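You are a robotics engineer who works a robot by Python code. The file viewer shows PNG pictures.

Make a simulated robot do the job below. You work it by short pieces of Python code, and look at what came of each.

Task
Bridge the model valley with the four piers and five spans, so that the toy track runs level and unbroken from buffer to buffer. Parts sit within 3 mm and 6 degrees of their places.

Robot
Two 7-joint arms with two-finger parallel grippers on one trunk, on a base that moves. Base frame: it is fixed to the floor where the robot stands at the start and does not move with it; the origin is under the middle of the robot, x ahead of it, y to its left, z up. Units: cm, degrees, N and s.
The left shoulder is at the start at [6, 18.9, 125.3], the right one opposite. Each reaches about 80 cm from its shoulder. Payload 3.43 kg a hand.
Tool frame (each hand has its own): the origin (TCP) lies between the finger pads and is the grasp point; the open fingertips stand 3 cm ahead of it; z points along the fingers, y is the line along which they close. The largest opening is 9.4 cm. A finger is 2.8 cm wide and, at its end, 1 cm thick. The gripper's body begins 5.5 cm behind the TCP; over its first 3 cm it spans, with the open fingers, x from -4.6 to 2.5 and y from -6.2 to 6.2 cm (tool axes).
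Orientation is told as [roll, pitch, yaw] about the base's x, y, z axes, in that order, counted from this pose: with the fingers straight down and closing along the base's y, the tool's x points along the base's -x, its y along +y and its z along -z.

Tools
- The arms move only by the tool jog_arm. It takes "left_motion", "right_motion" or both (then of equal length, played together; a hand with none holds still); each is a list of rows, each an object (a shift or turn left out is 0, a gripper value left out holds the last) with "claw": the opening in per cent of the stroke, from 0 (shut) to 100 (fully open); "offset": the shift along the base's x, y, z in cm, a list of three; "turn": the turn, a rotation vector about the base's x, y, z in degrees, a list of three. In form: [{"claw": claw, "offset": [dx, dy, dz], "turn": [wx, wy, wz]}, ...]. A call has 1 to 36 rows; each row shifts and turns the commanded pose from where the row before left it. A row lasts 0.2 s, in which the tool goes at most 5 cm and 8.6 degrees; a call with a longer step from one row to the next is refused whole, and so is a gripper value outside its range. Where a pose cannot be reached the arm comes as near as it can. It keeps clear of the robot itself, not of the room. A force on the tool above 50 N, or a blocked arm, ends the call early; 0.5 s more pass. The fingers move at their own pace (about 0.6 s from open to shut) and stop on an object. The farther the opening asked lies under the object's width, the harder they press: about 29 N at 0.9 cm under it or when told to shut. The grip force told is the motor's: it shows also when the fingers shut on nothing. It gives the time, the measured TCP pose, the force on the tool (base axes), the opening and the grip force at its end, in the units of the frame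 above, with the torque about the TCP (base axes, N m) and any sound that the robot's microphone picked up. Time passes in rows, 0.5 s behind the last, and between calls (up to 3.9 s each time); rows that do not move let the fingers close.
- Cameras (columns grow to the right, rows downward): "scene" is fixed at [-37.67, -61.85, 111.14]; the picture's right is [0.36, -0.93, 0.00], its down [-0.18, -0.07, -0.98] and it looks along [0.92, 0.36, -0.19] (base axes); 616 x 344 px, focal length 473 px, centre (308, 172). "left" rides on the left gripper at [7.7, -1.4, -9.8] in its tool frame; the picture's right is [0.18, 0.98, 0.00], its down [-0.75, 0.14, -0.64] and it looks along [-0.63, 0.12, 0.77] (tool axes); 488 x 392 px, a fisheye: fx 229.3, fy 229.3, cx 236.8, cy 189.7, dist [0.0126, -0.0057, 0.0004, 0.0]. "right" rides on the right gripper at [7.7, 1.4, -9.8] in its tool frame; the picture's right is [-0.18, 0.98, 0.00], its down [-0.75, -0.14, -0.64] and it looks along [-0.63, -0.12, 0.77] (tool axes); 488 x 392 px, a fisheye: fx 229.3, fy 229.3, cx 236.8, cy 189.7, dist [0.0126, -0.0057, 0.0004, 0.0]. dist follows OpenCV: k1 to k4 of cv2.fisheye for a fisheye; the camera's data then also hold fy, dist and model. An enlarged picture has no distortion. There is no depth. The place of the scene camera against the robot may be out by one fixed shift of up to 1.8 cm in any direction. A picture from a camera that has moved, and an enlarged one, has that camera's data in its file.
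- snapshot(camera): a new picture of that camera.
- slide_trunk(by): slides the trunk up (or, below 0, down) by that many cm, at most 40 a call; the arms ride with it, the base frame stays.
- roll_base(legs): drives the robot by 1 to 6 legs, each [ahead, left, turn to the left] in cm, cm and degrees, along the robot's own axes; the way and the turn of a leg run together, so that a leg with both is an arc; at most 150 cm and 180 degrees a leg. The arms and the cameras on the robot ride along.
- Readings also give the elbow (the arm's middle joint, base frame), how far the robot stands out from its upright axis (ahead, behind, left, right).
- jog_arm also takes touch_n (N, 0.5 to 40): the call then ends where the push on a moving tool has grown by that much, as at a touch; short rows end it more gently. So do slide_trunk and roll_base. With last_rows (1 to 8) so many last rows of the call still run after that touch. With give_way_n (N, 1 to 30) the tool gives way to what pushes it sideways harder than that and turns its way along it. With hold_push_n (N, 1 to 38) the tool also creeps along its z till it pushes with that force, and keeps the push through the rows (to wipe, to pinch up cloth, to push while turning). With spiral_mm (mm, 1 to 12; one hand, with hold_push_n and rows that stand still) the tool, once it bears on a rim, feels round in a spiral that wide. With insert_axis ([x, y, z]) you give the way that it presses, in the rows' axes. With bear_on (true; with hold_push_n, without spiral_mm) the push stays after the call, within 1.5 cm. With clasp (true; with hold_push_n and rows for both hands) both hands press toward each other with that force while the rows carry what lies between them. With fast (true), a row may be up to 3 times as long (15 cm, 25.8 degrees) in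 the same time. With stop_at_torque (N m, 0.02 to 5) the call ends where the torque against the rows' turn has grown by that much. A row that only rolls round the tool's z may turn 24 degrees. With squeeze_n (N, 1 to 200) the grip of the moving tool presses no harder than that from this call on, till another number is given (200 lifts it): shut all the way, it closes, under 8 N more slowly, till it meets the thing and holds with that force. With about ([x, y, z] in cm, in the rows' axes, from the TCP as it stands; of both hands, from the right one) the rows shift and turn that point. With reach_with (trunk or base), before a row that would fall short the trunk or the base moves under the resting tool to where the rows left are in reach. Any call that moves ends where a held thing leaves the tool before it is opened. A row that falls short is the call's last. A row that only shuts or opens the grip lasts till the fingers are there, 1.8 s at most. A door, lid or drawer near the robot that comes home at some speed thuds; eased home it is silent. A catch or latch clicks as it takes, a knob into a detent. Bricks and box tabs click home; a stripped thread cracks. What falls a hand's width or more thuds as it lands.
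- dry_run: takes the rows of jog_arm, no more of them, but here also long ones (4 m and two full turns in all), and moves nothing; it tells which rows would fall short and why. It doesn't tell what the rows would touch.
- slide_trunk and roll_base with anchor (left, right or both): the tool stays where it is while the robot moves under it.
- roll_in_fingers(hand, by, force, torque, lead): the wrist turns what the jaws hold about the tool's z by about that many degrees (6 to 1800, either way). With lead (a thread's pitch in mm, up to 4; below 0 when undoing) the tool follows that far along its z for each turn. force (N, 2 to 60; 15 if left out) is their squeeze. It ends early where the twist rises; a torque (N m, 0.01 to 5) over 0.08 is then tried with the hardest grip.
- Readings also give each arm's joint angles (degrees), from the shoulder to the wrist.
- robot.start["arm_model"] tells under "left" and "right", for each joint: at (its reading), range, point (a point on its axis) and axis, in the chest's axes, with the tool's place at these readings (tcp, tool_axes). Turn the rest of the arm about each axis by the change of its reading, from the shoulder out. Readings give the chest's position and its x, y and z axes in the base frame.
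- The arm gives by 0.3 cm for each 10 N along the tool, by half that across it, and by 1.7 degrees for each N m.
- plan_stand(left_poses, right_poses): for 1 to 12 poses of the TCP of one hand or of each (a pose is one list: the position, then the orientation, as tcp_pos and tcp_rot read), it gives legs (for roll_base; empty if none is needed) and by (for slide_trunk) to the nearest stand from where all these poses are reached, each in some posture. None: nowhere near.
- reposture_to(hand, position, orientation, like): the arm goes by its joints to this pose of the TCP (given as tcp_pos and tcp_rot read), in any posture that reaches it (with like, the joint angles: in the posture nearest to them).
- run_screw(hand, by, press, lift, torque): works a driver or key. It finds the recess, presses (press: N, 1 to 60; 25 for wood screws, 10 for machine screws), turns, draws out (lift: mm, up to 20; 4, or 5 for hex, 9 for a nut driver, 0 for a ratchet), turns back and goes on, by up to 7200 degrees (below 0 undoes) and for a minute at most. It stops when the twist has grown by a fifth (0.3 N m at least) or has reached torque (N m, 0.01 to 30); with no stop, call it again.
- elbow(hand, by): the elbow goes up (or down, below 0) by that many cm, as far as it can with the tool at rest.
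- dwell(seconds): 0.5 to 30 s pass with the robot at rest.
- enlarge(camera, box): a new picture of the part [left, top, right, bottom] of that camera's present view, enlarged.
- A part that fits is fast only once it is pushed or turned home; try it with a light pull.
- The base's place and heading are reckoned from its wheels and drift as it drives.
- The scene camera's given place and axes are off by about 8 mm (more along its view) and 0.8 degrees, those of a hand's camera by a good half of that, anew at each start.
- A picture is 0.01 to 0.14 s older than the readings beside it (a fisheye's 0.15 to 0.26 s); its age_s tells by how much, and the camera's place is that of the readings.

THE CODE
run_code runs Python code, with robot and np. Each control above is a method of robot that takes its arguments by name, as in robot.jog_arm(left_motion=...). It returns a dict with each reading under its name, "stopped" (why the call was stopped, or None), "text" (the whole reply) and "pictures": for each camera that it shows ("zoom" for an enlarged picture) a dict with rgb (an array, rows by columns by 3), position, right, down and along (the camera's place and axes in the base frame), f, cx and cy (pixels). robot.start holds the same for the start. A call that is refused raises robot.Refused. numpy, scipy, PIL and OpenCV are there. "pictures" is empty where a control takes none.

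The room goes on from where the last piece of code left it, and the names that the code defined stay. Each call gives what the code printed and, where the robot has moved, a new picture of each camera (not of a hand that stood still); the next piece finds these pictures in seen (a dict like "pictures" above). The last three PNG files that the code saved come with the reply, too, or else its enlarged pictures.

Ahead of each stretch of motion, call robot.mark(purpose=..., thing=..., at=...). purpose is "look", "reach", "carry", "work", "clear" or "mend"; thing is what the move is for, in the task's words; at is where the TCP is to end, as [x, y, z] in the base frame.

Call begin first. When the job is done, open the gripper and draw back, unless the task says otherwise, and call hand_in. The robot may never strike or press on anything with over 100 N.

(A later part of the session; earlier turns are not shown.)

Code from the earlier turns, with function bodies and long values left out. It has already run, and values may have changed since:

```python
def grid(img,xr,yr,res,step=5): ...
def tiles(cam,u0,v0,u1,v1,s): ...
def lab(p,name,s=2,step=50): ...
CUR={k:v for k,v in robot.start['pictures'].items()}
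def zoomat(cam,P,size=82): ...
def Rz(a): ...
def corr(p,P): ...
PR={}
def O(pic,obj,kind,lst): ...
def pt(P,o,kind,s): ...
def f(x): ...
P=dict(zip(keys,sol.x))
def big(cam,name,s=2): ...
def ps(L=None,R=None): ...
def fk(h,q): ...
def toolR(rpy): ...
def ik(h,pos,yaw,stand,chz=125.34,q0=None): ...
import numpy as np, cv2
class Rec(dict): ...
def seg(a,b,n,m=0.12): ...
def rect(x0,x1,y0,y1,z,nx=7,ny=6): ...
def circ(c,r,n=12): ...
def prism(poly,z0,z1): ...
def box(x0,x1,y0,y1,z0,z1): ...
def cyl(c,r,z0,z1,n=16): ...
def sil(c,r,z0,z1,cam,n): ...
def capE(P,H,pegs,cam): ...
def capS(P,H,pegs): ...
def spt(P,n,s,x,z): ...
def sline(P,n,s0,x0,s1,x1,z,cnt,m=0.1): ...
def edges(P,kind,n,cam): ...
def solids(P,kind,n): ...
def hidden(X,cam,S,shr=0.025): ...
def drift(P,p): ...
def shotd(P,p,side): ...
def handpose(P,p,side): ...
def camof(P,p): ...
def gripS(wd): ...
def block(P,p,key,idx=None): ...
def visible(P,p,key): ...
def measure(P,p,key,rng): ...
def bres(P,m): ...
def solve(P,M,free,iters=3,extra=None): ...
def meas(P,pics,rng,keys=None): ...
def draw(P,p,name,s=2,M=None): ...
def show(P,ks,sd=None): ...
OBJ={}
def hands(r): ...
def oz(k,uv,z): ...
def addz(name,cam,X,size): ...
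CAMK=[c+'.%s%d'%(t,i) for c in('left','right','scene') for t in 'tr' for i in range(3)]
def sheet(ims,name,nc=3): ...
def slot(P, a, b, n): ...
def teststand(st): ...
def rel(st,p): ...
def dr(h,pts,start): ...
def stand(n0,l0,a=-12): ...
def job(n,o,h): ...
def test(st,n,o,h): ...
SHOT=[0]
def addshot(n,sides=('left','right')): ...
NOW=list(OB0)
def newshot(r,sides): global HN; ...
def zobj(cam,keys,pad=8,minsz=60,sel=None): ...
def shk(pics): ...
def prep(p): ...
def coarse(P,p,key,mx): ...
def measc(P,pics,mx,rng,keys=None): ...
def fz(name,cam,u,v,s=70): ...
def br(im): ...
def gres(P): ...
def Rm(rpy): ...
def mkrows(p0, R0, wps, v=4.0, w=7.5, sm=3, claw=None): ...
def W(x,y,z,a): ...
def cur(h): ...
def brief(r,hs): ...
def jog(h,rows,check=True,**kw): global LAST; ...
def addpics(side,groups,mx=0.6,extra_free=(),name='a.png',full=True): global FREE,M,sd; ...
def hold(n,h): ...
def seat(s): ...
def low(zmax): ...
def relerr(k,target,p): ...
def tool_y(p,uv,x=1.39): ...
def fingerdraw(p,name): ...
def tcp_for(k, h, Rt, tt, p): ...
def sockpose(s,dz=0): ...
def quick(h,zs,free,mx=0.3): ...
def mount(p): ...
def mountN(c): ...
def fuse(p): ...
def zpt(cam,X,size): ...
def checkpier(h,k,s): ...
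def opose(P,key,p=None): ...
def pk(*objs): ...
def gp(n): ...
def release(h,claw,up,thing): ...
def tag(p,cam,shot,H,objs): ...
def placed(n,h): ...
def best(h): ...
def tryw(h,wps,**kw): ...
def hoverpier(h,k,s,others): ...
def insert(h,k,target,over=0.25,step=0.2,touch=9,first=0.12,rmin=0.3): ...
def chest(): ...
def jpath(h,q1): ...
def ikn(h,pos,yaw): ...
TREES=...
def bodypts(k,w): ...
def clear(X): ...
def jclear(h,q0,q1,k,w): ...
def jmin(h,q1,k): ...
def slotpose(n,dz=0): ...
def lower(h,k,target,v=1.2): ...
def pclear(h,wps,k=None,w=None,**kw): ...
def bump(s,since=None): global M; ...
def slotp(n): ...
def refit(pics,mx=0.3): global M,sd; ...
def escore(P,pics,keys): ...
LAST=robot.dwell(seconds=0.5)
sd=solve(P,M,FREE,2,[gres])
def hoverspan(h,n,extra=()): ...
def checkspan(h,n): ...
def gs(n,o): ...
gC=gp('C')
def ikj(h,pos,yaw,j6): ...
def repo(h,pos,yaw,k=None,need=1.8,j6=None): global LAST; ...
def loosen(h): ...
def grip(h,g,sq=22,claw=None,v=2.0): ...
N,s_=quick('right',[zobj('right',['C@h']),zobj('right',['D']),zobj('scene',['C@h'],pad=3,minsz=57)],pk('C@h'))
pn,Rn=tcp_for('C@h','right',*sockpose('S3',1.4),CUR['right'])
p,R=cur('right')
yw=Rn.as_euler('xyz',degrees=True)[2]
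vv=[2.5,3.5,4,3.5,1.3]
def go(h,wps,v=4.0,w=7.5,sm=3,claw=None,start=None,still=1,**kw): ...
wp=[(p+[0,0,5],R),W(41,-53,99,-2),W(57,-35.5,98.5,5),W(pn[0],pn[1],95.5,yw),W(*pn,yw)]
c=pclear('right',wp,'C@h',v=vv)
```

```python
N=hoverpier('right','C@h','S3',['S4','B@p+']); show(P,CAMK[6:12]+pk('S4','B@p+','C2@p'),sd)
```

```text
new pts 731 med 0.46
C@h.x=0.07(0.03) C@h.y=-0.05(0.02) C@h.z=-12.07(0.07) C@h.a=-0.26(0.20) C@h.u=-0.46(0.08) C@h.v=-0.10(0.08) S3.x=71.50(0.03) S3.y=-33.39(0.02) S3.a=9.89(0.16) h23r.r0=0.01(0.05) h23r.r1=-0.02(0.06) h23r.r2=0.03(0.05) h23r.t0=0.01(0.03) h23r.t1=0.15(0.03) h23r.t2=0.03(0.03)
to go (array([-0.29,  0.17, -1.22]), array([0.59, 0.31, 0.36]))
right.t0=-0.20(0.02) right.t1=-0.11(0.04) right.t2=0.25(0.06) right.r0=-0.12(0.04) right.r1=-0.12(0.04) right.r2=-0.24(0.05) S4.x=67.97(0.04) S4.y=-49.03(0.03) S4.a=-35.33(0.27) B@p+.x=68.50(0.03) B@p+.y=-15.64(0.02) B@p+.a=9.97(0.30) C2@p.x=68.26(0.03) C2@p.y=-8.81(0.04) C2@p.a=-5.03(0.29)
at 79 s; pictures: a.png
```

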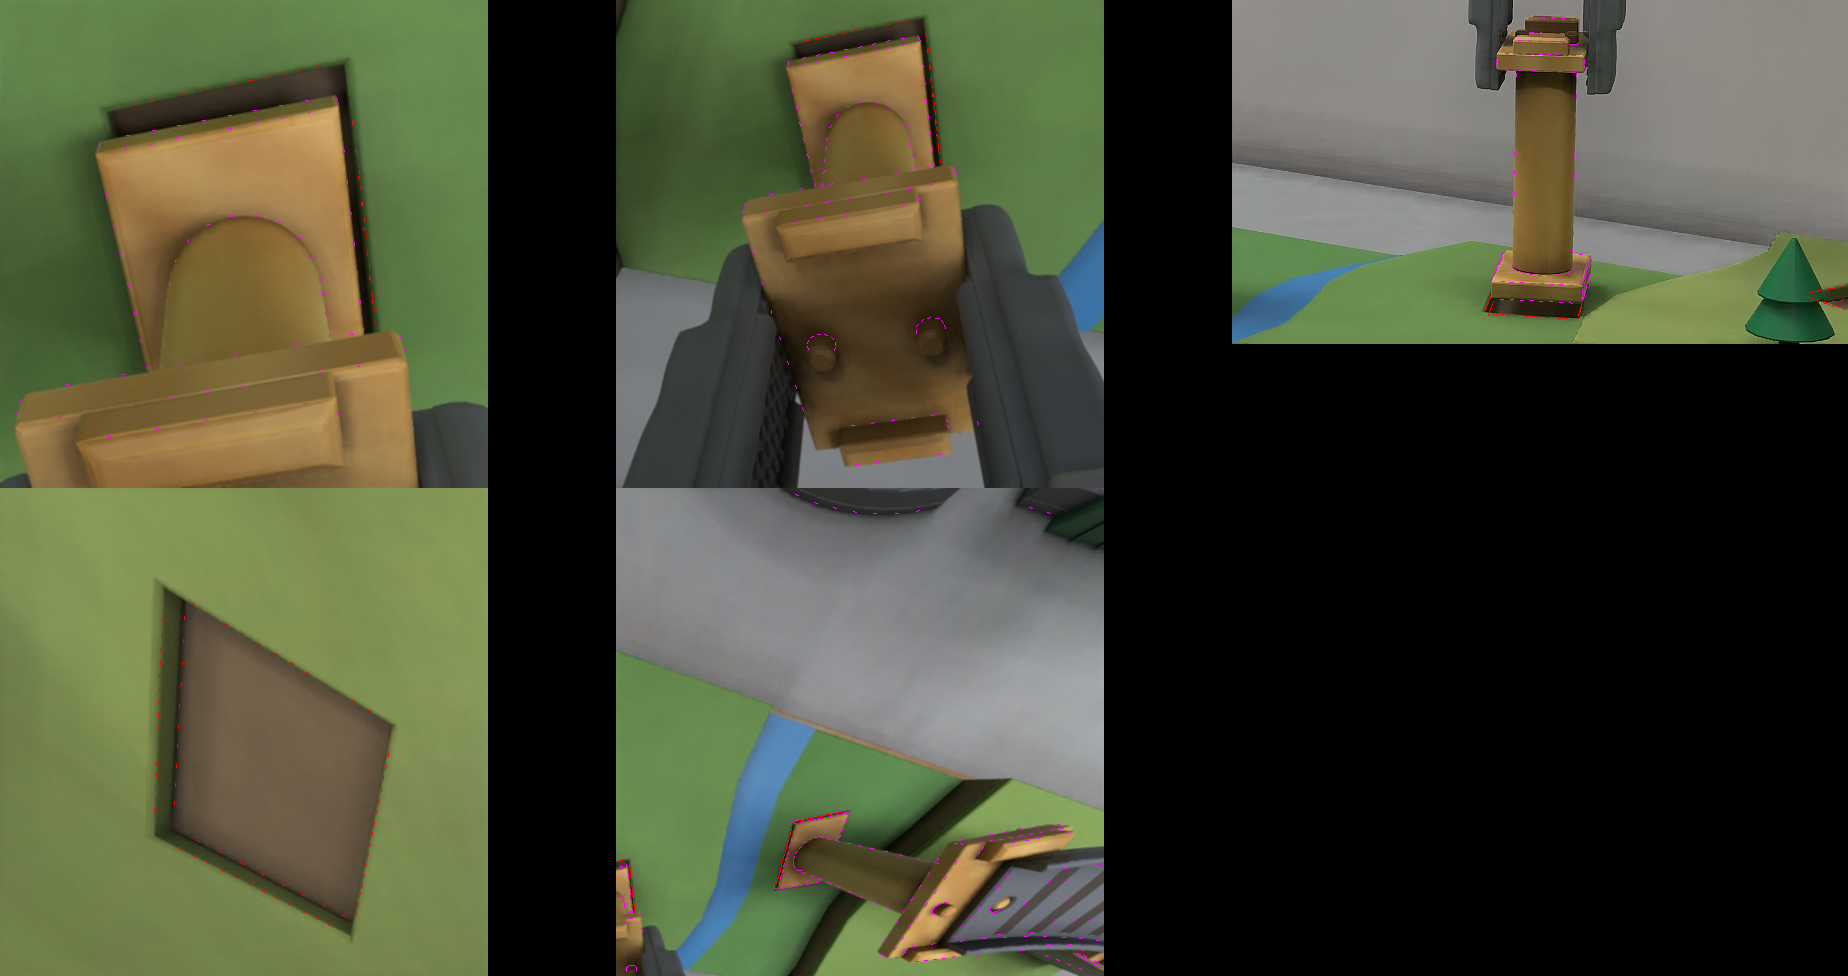

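```python
insert('right','C@h',sockpose('S3'),over=0.22,step=0.18,first=0.05,touch=9)
e=checkpier('right','C@h','S3')
```

```text
corr [-0.23  0.05 -1.22] [0.59 0.31 0.36] expected seat z 90.48434720196221
stopped: None t 81.2
right [71.68, -33.46, 90.46] [0.3, 0.0, 10.3] F [0.2, -0.1, 2.9] Tq [0.07, -0.03, -0.02] w 3.73 ff 20.8 q [-11.1, 72.9, -3.2, 71.7, 0.4, 38.6, -12.0]
  > right joints allow a turn about the tool's z of: [180.0, -160.0]
pts 350 med 0.52
C@h.x=0.08(0.01) C@h.y=-0.05(0.01) C@h.z=-12.06(0.01) C@h.a=-0.27(0.14) C@h.u=-0.49(0.05) C@h.v=-0.13(0.05) h24r.r0=0.00(0.06) h24r.r1=-0.03(0.07) h24r.r2=0.00(0.07) h24r.t0=0.00(0.05) h24r.t1=-0.01(0.02) h24r.t2=-0.03(0.02)
to go (array([-0.17, -0.01,  0.05]), array([ 0.11,  0.16, -0.11]))
at 81 s; pictures: scene, right, a.png
```

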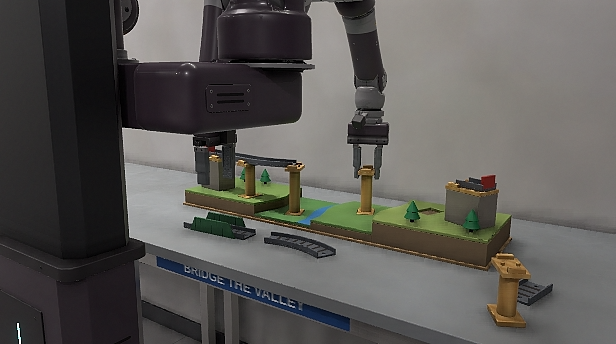

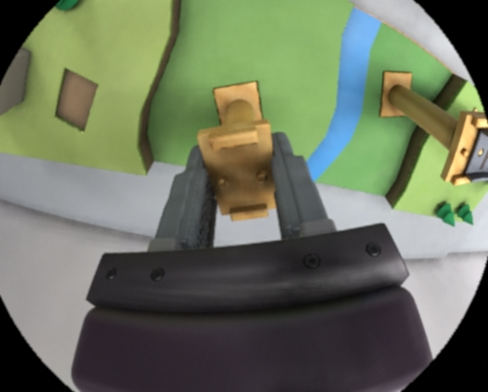

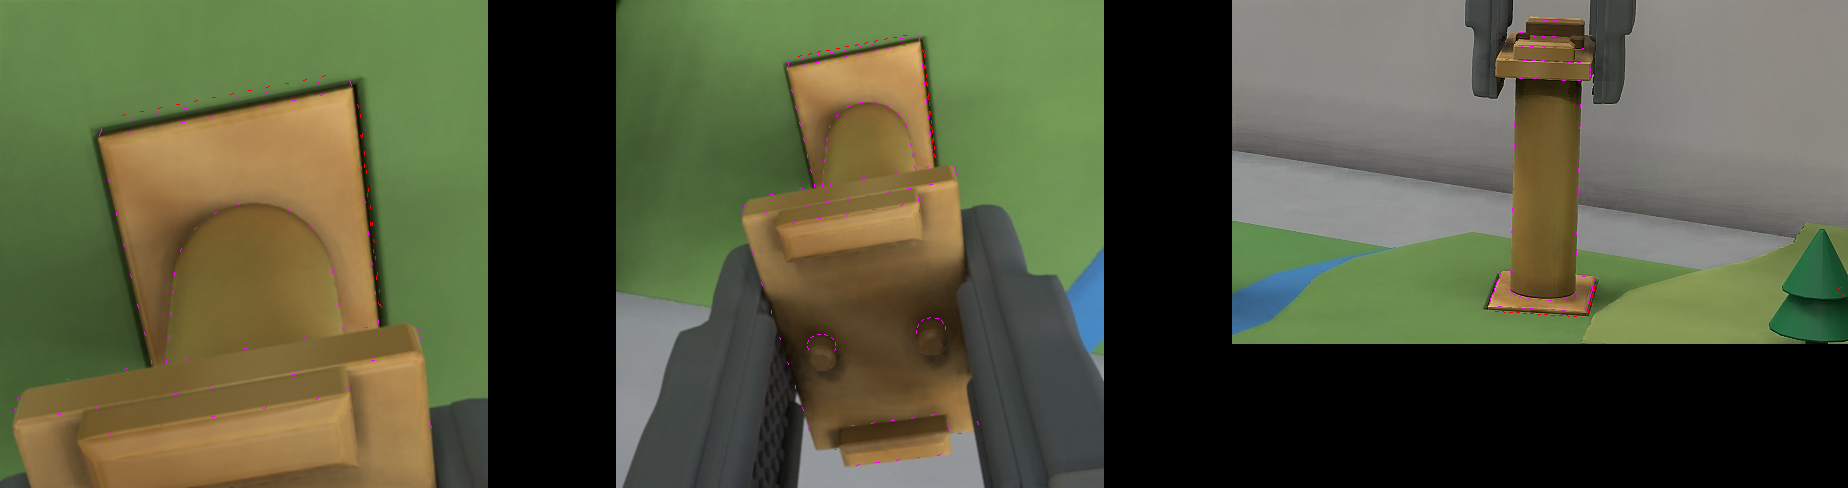

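```python
_placed=placed
def placed(n,h):
    _placed(n,h)
    if n in 'ABCD':
        s=dict(A='S1',B='S2',C='S3',D='S4')[n]
        for k in 'xya': P[n+'@p.'+k]=P[s+'.'+k]; PR[n+'@p.'+k]=(P[s+'.'+k],0.06 if k!='a' else .8)
placed('C','right')
release('right',66,6,'pier on the middle terrace')
g=gp('D'); p,R=cur('right')
wp=[(p+[0,0,6],R),W(50,-54,95.5,13),W(g[0]+1,g[1]+.7,g[2]+7.5,g[3]),W(g[0],g[1],g[2]+5,g[3])]; vv=[2.5,4,4,2]
c=pclear('right',wp,v=vv); print(c); assert min(x[1] for x in c[3:])>1.9
robot.mark(purpose='reach',thing='shortest pier',at=[float(x) for x in g[:3]])
go('right',wp,v=vv)
newshot(LAST,('right',))
N=addpics('right',[['D'],['Sh'],zobj('scene',['C@p'],pad=3,minsz=57)],0.4)
show(P,pk('D','Sh','C@p','S3')+shk(N),sd)
```

```text
stopped: None t 82.2
right [71.68, -33.47, 90.45] [0.4, 0.2, 10.3] F [-0.5, -1.2, 0.8] Tq [-0.02, 0.04, 0.03] w 6.22 ff 0.1 q [-11.0, 72.9, -3.2, 71.6, 0.6, 38.8, -12.2]
  > right joints allow a turn about the tool's z of: [180.0, -160.0]
[('C@p', 1.1), ('C@p', 1.1), ('C@p', 1.7), ('C@p', 2.9), ('C@p', 3.1), ('C@p', 3.2), ('AR', 4.9), ('AR', 3.3), ('AR', 3.1), ('AR', 3.8), ('AR', 4.6), ('AR', 5.6), ('tree3', 6.6), ('D', 6.1), ('D', 5.6), ('D', 4.9), ('D', 3.8), ('D', 2.7), ('D', 2.2)]
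stopped: None t 86.7
right [32.96, -65.25, 90.23] [0.1, -0.1, 15.6] F [0.4, -0.1, 0.1] Tq [-0.01, -0.01, 0.0] w 6.22 ff 0.0 q [56.8, 50.2, 15.7, 107.0, 0.7, 7.1, -85.5]
  > right joints allow a turn about the tool's z of: [260.0, -80.0]
new pts 324 med 0.35
D.x=33.26(0.04) D.y=-65.15(0.03) D.a=15.56(0.11) Sh.x=43.46(0.04) Sh.y=-68.66(0.03) Sh.a=-117.63(0.09) C@p.x=71.48(0.04) C@p.y=-33.44(0.02) C@p.a=10.21(0.38) S3.x=71.52(0.03) S3.y=-33.39(0.02) S3.a=9.92(0.16) h25r.r0=0.03(0.06) h25r.r1=-0.00(0.05) h25r.r2=0.01(0.06) h25r.t0=-0.03(0.03) h25r.t1=0.07(0.03) h25r.t2=0.06(0.03)
at 87 s; pictures: scene, right, a.png
```

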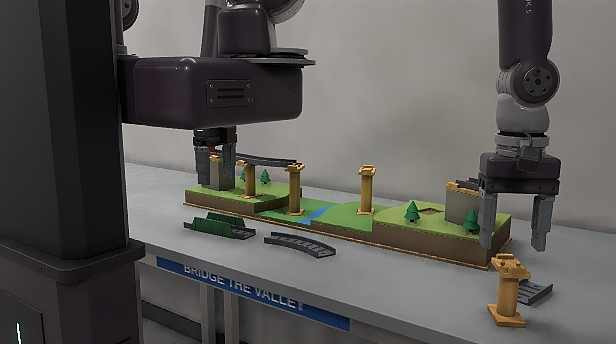

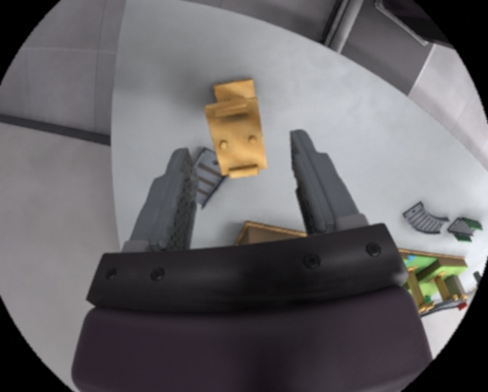

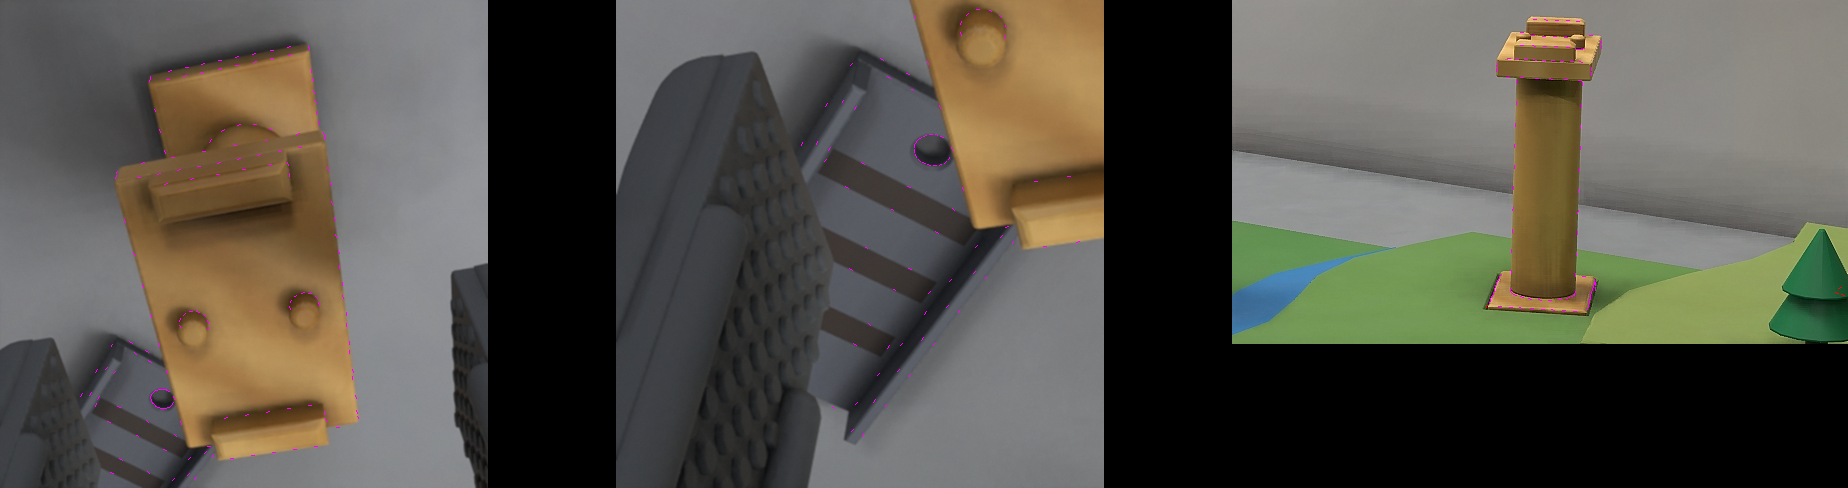

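```python
grip('right',gp('D'))
assert 3.5<LAST['right_gripper_width']<3.9
hold('D','right')
newshot(LAST,('right',))
N,s_=quick('right',[zobj('right',['D@h']),zobj('scene',['D@h'],pad=3,minsz=57)],pk('D@h')); show(P,pk('D@h'),s_)
pn,Rn=tcp_for('D@h','right',*sockpose('S4',1.4),CUR['right']); p,R=cur('right'); yw=Rn.as_euler('xyz',degrees=True)[2]; print(pn,Rn.as_euler('xyz',degrees=True))
wp=[(p+[0,0,5],R),W(46,-56,98,-5),W(58,-46.5,98.3,-25),W(pn[0],pn[1]+.5,97.5,yw),W(pn[0],pn[1],94,yw),(pn,Rn)]; vv=[2.5,4,4,3.5,2.5,1.3]
c=pclear('right',wp,'D@h',v=vv); print(c)
assert min(x[1] for x in c[2:] if x[0]!='land')>1.5
robot.mark(purpose='carry',thing='shortest pier to the right terrace socket',at=[float(pn[0]),float(pn[1]),float(pn[2]-1.4)])
go('right',wp,v=vv)
N=hoverpier('right','D@h','S4',['AR','C@p'])
```

```text
stopped: None t 89.3
right [33.38, -65.31, 85.12] [0.1, 0.0, 15.6] F [-0.4, -0.2, -0.7] Tq [0.04, 0.0, -0.01] w 3.7 ff 20.0 q [56.4, 58.8, 17.2, 100.1, 0.3, 3.9, -84.7]
  > right joints allow a turn about the tool's z of: [270.0, -100.0]
D@h.x=-0.07 D@h.y=0.17 D@h.z=-9.01 D@h.a=-0.04 D@h.u=0.00 D@h.v=0.00
pts 311 med 0.39
D@h.x=0.09(0.02) D@h.y=-0.05(0.01) D@h.z=-9.05(0.03) D@h.a=0.12(0.24) D@h.u=-0.75(0.12) D@h.v=-0.03(0.13)
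[ 67.88 -49.13  91.66] [  0.74   0.04 -35.41]
[('table', 0.6), ('table', 2.4), ('Sh', 3.2), ('Sh', 5.2), ('Sh', 6.9), ('land', 6.4), ('land', 5.9), ('tree3', 4.3), ('tree3', 2.8), ('tree2', 2.6), ('tree2', 2.6), ('AR', 2.1), ('tree2', 2.4), ('tree2', 2.5), ('AR', 3.8), ('land', 3.7), ('land', 2.1), ('land', 1.1), ('land', 0.8)]
stopped: None t 93.7
right [67.88, -49.01, 91.62] [0.5, 0.0, -35.6] F [0.7, 0.3, 0.1] Tq [0.02, 0.01, 0.02] w 3.7 ff 20.2 q [7.1, 68.0, 3.8, 71.3, 0.7, 36.5, 15.4]
  > right joints allow a turn about the tool's z of: [150.0, -180.0]
new pts 706 med 0.41
D@h.x=0.07(0.03) D@h.y=-0.05(0.02) D@h.z=-9.01(0.07) D@h.a=0.09(0.23) D@h.u=-0.63(0.11) D@h.v=-0.12(0.09) S4.x=68.00(0.03) S4.y=-49.04(0.02) S4.a=-35.14(0.24) h27r.r0=-0.01(0.05) h27r.r1=-0.06(0.05) h27r.r2=0.06(0.04) h27r.t0=-0.10(0.02) h27r.t1=-0.01(0.03) h27r.t2=0.12(0.02)
to go (array([ 0.13,  0.03, -1.51]), array([0.27, 0.1 , 0.25]))
at 94 s; pictures: scene, right, a.png
```

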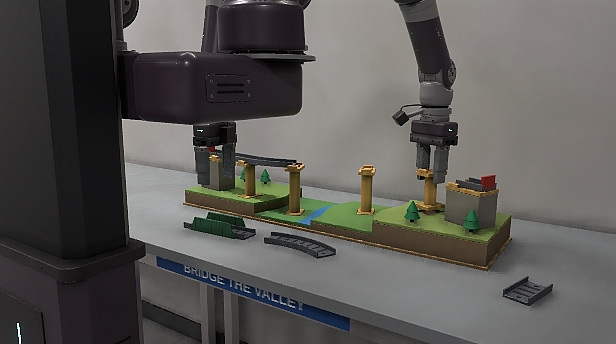

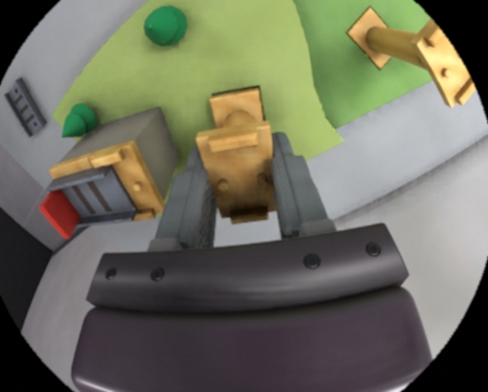

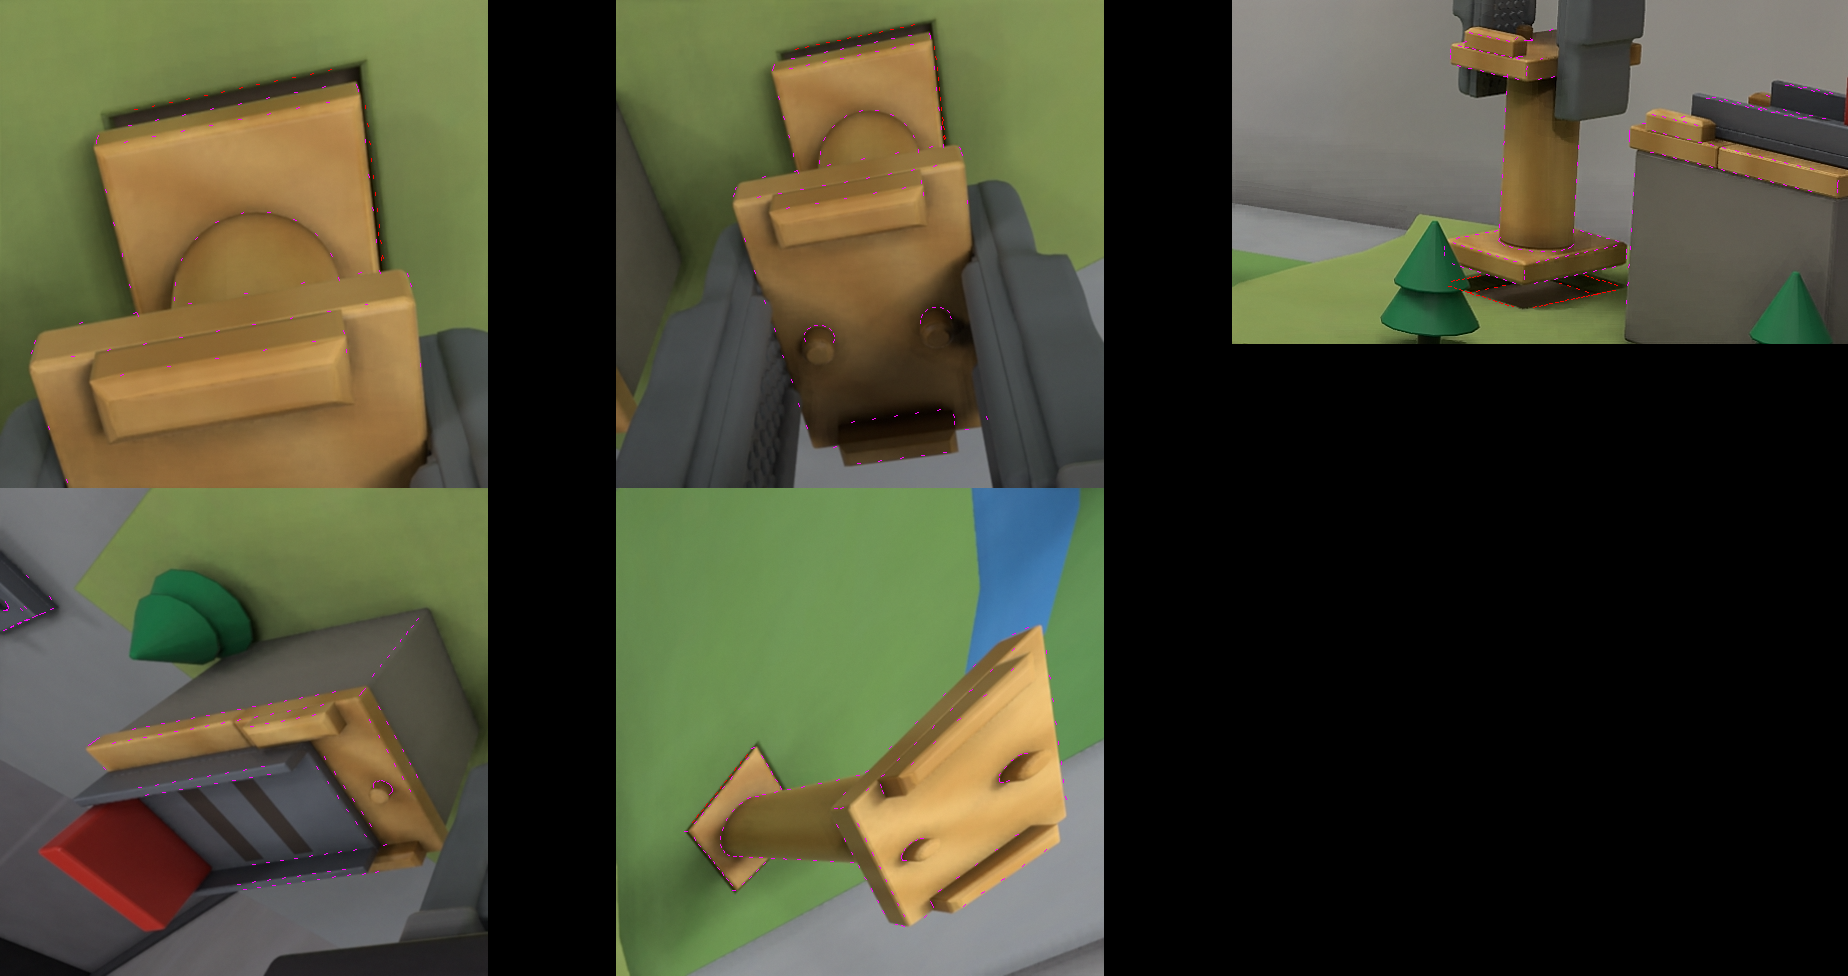

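```python
insert('right','D@h',sockpose('S4'),over=0.22,step=0.22,first=0.1,touch=9)
e=checkpier('right','D@h','S4')
```

```text
corr [ 0.13  0.03 -1.51] [0. 0. 0.] expected seat z 90.08774634664613
stopped: None t 95.9
right [68.08, -49.02, 90.29] [0.5, -0.1, -35.6] F [-0.3, 0.5, 3.0] Tq [0.05, 0.0, 0.01] w 3.7 ff 19.9 q [7.1, 70.5, 3.9, 69.1, 0.7, 36.1, 15.4]
  > right joints allow a turn about the tool's z of: [150.0, -180.0]
pts 397 med 0.49
D@h.x=0.07(0.01) D@h.y=-0.05(0.01) D@h.z=-9.01(0.01) D@h.a=0.09(0.16) D@h.u=-0.66(0.07) D@h.v=-0.10(0.06) h28r.r0=0.01(0.07) h28r.r1=-0.01(0.07) h28r.r2=-0.00(0.07) h28r.t0=-0.02(0.02) h28r.t1=-0.06(0.01) h28r.t2=-0.08(0.01)
to go (array([-0.15, -0.  ,  0.03]), array([0.22, 0.13, 0.3 ]))
at 96 s; pictures: scene, right, a.png
```

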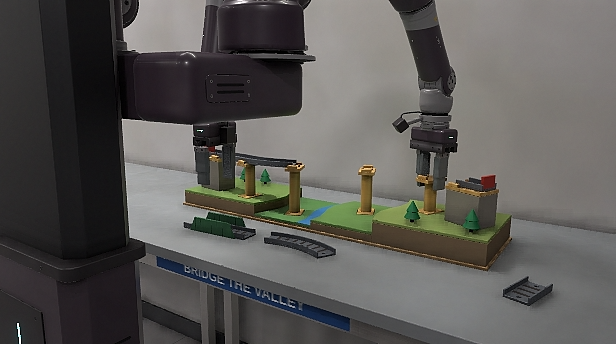

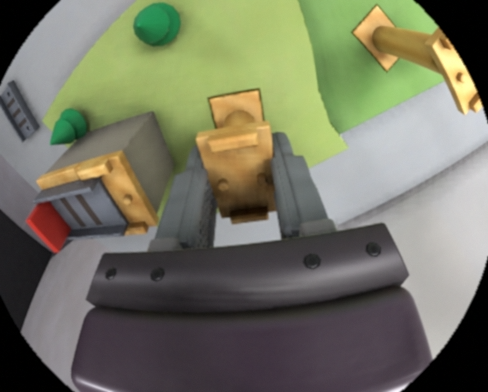

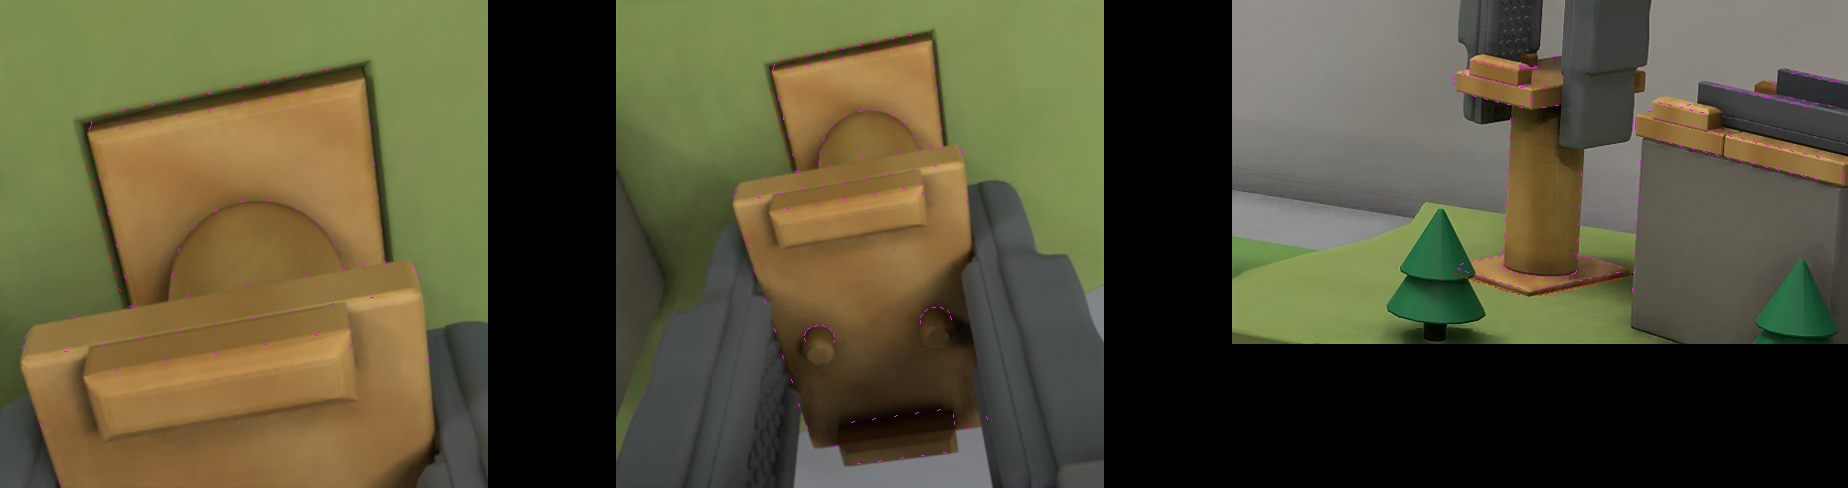

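```python
placed('D','right')
release('right',66,7,'shortest pier')
g=gs('Sh',90); p,R=cur('right'); print(g)
wp=[(p+[0,0,7.5],R),W(54,-60,97,-31),W(g[0]+1,g[1]+.7,g[2]+8,g[3]),W(g[0],g[1],g[2]+4.5,g[3])]; vv=[2.7,4,4,2]
c=pclear('right',wp,v=vv,w=6.5); print(c); assert min(x[1] for x in c[3:])>1.9
robot.mark(purpose='reach',thing='short straight span',at=[float(x) for x in g[:3]])
go('right',wp,v=vv,claw=[(5,69)])
newshot(LAST,('right',))
N=addpics('right',[['Sh'],['AR'],zobj('scene',['D@p','AR'],pad=3,minsz=57)],0.4)
show(P,pk('Sh','D@p','S4','AR')+shk(N),sd)
```

```text
stopped: None t 96.7
right [68.05, -49.07, 89.99] [0.9, 0.3, -35.5] F [1.1, 0.9, 0.2] Tq [-0.02, -0.03, 0.0] w 6.23 ff 0.0 q [7.3, 71.0, 3.7, 68.5, 1.4, 36.8, 14.7]
  > right joints allow a turn about the tool's z of: [150.0, -180.0]
[ 43.47 -68.68  79.34 -27.62]
[('D@p', 1.3), ('D@p', 1.3), ('D@p', 2.0), ('AR', 3.3), ('AR', 3.4), ('AR', 2.5), ('AR', 1.6), ('AR', 2.5), ('AR', 2.1), ('AR', 2.0), ('tree3', 2.4), ('tree3', 4.6), ('land', 2.7), ('land', 2.8), ('land', 2.9), ('land', 3.0)]
Traceback (most recent call last):
  File "code74", line 6, in <module>
    c=pclear('right',wp,v=vv,w=6.5); print(c); assert min(x[1] for x in c[3:])>1.9
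                                                      ^^^^^^^^^^^^^^^^^^^^^^^^^^^^
AssertionError
at 97 s; pictures: scene, right
```

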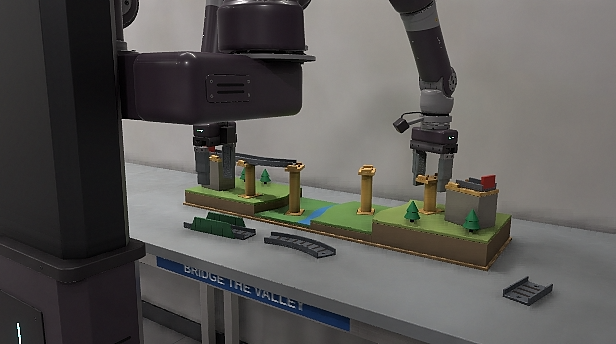

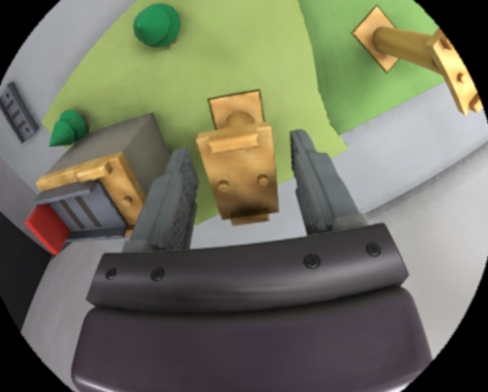

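```python
wp=[(p+[0,0,8.3],R),W(53,-60,98,-31),W(g[0]+1,g[1]+.7,g[2]+8,g[3]),W(g[0],g[1],g[2]+4.5,g[3])]; vv=[2.7,4,4,2]
c=pclear('right',wp,v=vv,w=6.5); print(c); assert min(x[1] for x in c[3:])>1.9
robot.mark(purpose='reach',thing='short straight span',at=[float(x) for x in g[:3]])
go('right',wp,v=vv,claw=[(5,69)])
newshot(LAST,('right',))
N=addpics('right',[['Sh'],['AR'],zobj('scene',['D@p','AR'],pad=3,minsz=57)],0.4)
show(P,pk('Sh','D@p','S4','AR')+shk(N),sd)
```

```text
[('D@p', 1.3), ('D@p', 1.3), ('D@p', 2.0), ('AR', 3.5), ('AR', 4.2), ('AR', 3.0), ('AR', 2.5), ('AR', 2.5), ('AR', 2.6), ('AR', 2.8), ('tree3', 3.2), ('tree3', 4.5), ('land', 3.0), ('land', 2.7), ('land', 2.9), ('land', 3.0)]
stopped: None t 100.4
right [43.38, -68.64, 83.93] [-0.4, -0.2, -27.8] F [0.7, 0.4, -0.4] Tq [-0.01, -0.02, 0.02] w 6.52 ff 0.0 q [45.3, 69.4, 14.1, 78.7, -0.6, 17.4, -29.2]
  > right joints allow a turn about the tool's z of: [200.0, -140.0]
new pts 406 med 0.54
Sh.x=43.48(0.03) Sh.y=-68.68(0.03) Sh.a=-117.61(0.08) D@p.x=67.99(0.03) D@p.y=-49.05(0.02) D@p.a=-35.34(0.50) S4.x=68.00(0.03) S4.y=-49.04(0.02) S4.a=-35.13(0.24) AR.x=63.14(0.03) AR.y=-56.00(0.02) AR.a=-35.11(0.16) h29r.r0=0.01(0.06) h29r.r1=0.01(0.06) h29r.r2=-0.04(0.05) h29r.t0=-0.01(0.03) h29r.t1=0.02(0.03) h29r.t2=-0.01(0.03)
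at 100 s; pictures: scene, right, a.png
```

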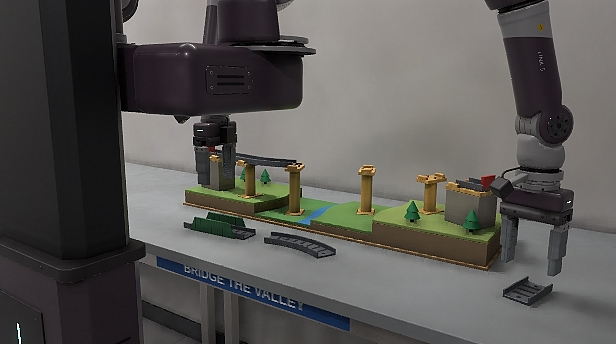

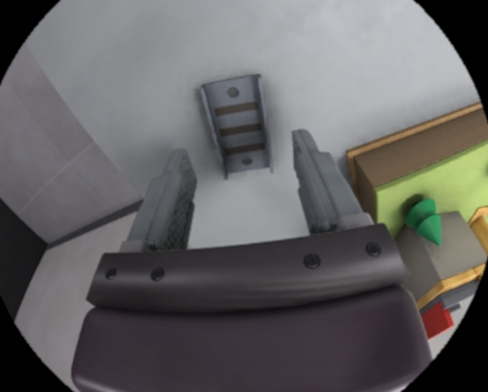

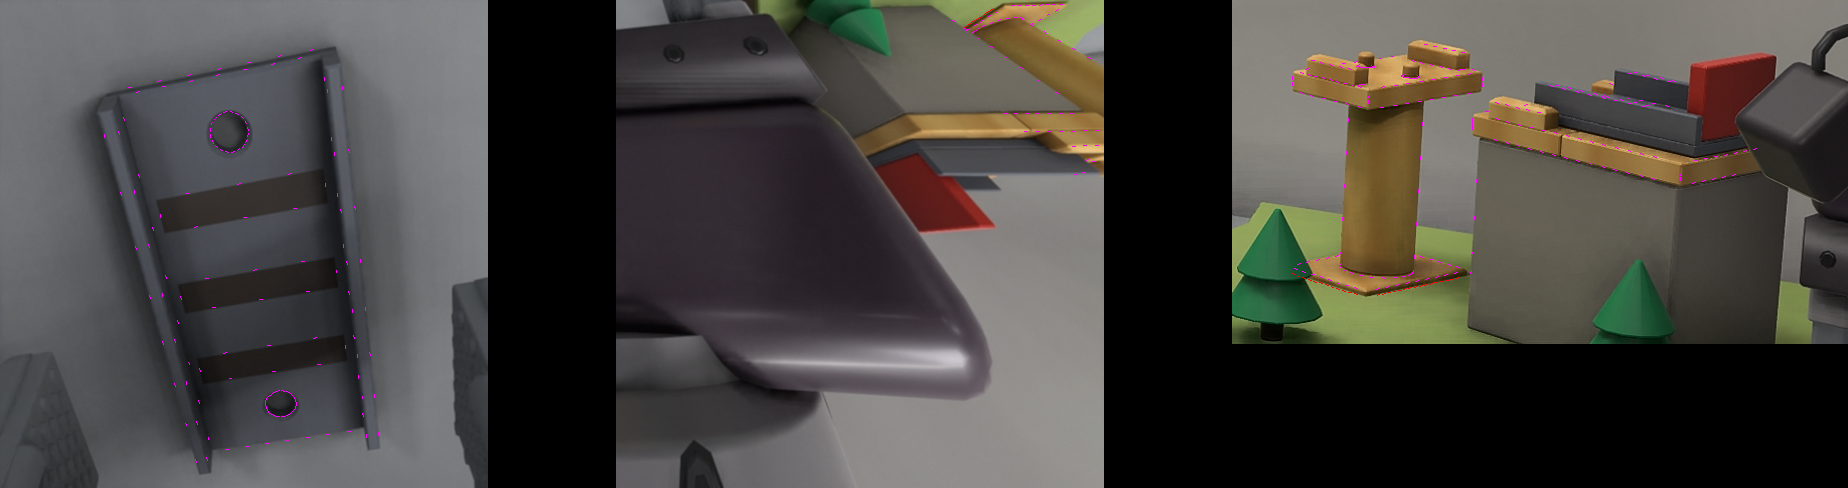

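```python
grip('right',gs('Sh',90))
assert 4.1<LAST['right_gripper_width']<4.6
hold('Sh','right')
newshot(LAST,('right',))
N,s_=quick('right',[zobj('right',['Sh@h']),zobj('scene',['Sh@h'],pad=3,minsz=57)],pk('Sh@h')); show(P,pk('Sh@h'),s_)
pn,Rn=tcp_for('Sh@h','right',*slotpose('Sh',1.75),CUR['right']); p,R=cur('right'); e=Rn.as_euler('xyz',degrees=True); yw=e[2]; print(pn,e,slotp('Sh')[3])
wp=[(p+[0,0,4.5],R),W(47,-63,96,0),W(54,-57,99,25),W(pn[0],pn[1],98,yw),W(*pn,yw)]; vv=[2.5,4,4,3.5,1.3]
c=pclear('right',wp,'Sh@h',v=vv); print(c)
assert min(x[1] for x in c[2:-4])>1.8
robot.mark(purpose='carry',thing='short straight span to the last pier and right abutment',at=[float(pn[0]),float(pn[1]),float(pn[2]-1.75)])
go('right',wp,v=vv)
N=hoverspan('right','Sh',['C@p'])
```

```text
stopped: None t 103.1
right [43.46, -68.76, 79.33] [0.3, -0.1, -27.3] F [0.3, -0.6, 0.1] Tq [0.0, -0.02, 0.03] w 4.32 ff 19.6 q [45.4, 78.2, 13.1, 70.8, 0.9, 18.0, -31.4]
  > right joints allow a turn about the tool's z of: [200.0, -140.0]
Sh@h.x=-0.02 Sh@h.y=0.06 Sh@h.z=-3.23 Sh@h.a=-90.31 Sh@h.u=0.00 Sh@h.v=0.00
pts 232 med 0.47
Sh@h.x=-0.01(0.02) Sh@h.y=0.02(0.01) Sh@h.z=-3.20(0.03) Sh@h.a=-90.14(0.14) Sh@h.u=-0.24(0.16) Sh@h.v=-0.29(0.35)
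[ 65.59 -52.6   94.49] [ 0.28 -0.24 55.33] -0.04266237969787845
[('table', 0.7), ('land', 1.2), ('land', 1.0), ('land', 2.5), ('AR', 5.2), ('tree3', 4.3), ('AR', 3.6), ('AR', 2.8), ('AR', 2.3), ('AR', 2.9), ('AR', 3.0), ('AR', 2.8), ('AR', 2.5), ('AR', 3.7), ('AR', 2.9), ('AR', 1.7), ('AR', 0.7), ('AR', 0.4)]
Traceback (most recent call last):
  File "code76", line 10, in <module>
    assert min(x[1] for x in c[2:-4])>1.8
           ^^^^^^^^^^^^^^^^^^^^^^^^^^^^^^
AssertionError
at 103 s; pictures: scene, right, 647_zoom.png, 648_zoom.png
```

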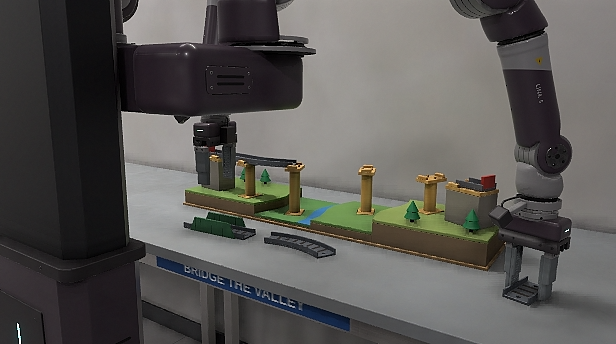

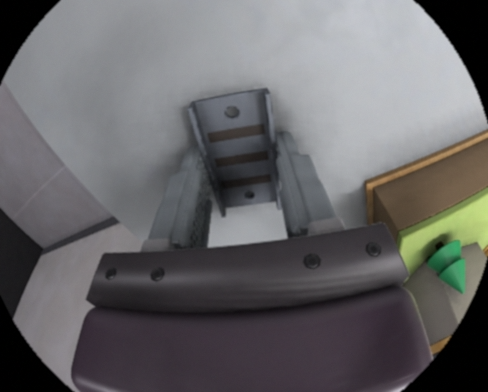

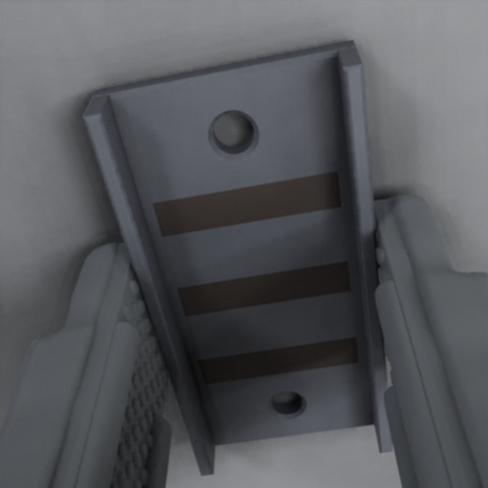

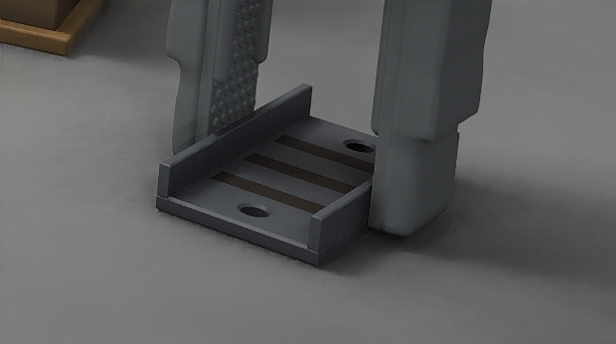

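```python
def clear(X):
    out={}
    for k in NOW:
        if '@h' in k or OBJ[k]['kind']=='sock': continue
        R,t=opose(P,k); L=(X-t)@R
        out[k]=min((L@N_.T-D).max(1).min() for N_,D in solids(P,OBJ[k]['kind'],OBJ[k]['n']))
    for i,T_ in enumerate(TREES): out['tree%d'%i]=np.maximum(np.linalg.norm(X[:,:2]-T_[:2],axis=1)-2,X[:,2]-T_[2]).min()
    nl=X[:,:2]@Rz(-12)[:2,:2]; out['land']=np.max([62.5-nl[:,0],-50.8-nl[:,1],nl[:,1]-34,X[:,2]-81.9],0).min(); out['table']=(X[:,2]-P['T']).min()
    k=min(out,key=out.get); return k,round(float(out[k]),1)
c=pclear('right',wp,'Sh@h',v=vv); print(c)
assert min(x[1] for x in c[2:-4])>1.8
robot.mark(purpose='carry',thing='short straight span to the last pier and right abutment',at=[float(pn[0]),float(pn[1]),float(pn[2]-1.75)])
go('right',wp,v=vv)
N=hoverspan('right','Sh',['C@p'])
```

```text
[('table', 0.7), ('table', 2.5), ('land', 3.2), ('land', 3.2), ('AR', 5.2), ('tree3', 4.3), ('AR', 3.6), ('AR', 2.8), ('AR', 2.3), ('AR', 2.9), ('AR', 3.0), ('AR', 2.8), ('AR', 2.5), ('AR', 3.7), ('AR', 2.9), ('AR', 1.7), ('AR', 0.7), ('AR', 0.4)]
stopped: None t 107.0
right [65.72, -52.66, 94.53] [-0.2, 0.3, 55.1] F [-0.1, 0.5, -0.1] Tq [-0.04, -0.03, -0.01] w 4.32 ff 20.1 q [11.6, 62.1, 8.3, 72.6, -0.3, 36.7, -78.9]
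  > right joints allow a turn about the tool's z of: [250.0, -90.0]
new pts 609 med 0.49
Sh@h.x=-0.00(0.03) Sh@h.y=0.03(0.02) Sh@h.z=-3.20(0.07) Sh@h.a=-90.11(0.11) Sh@h.u=-0.57(0.19) Sh@h.v=-0.51(0.30) D@p.x=67.98(0.03) D@p.y=-49.06(0.02) D@p.a=-35.42(0.41) AR.x=63.15(0.02) AR.y=-56.01(0.02) AR.a=-35.16(0.13) h31r.r0=-0.01(0.06) h31r.r1=-0.00(0.07) h31r.r2=-0.01(0.06) h31r.t0=0.01(0.03) h31r.t1=0.02(0.03) h31r.t2=0.10(0.03) Sh.L=8.40(0.01) he=1.04(0.00) pd=1.10(0.00)
mismatch -0.05425289239904707 to go (array([-0.1 ,  0.04, -1.86]), array([1.1 , 0.14, 0.38]))
at 107 s; pictures: scene, right, a.png
```

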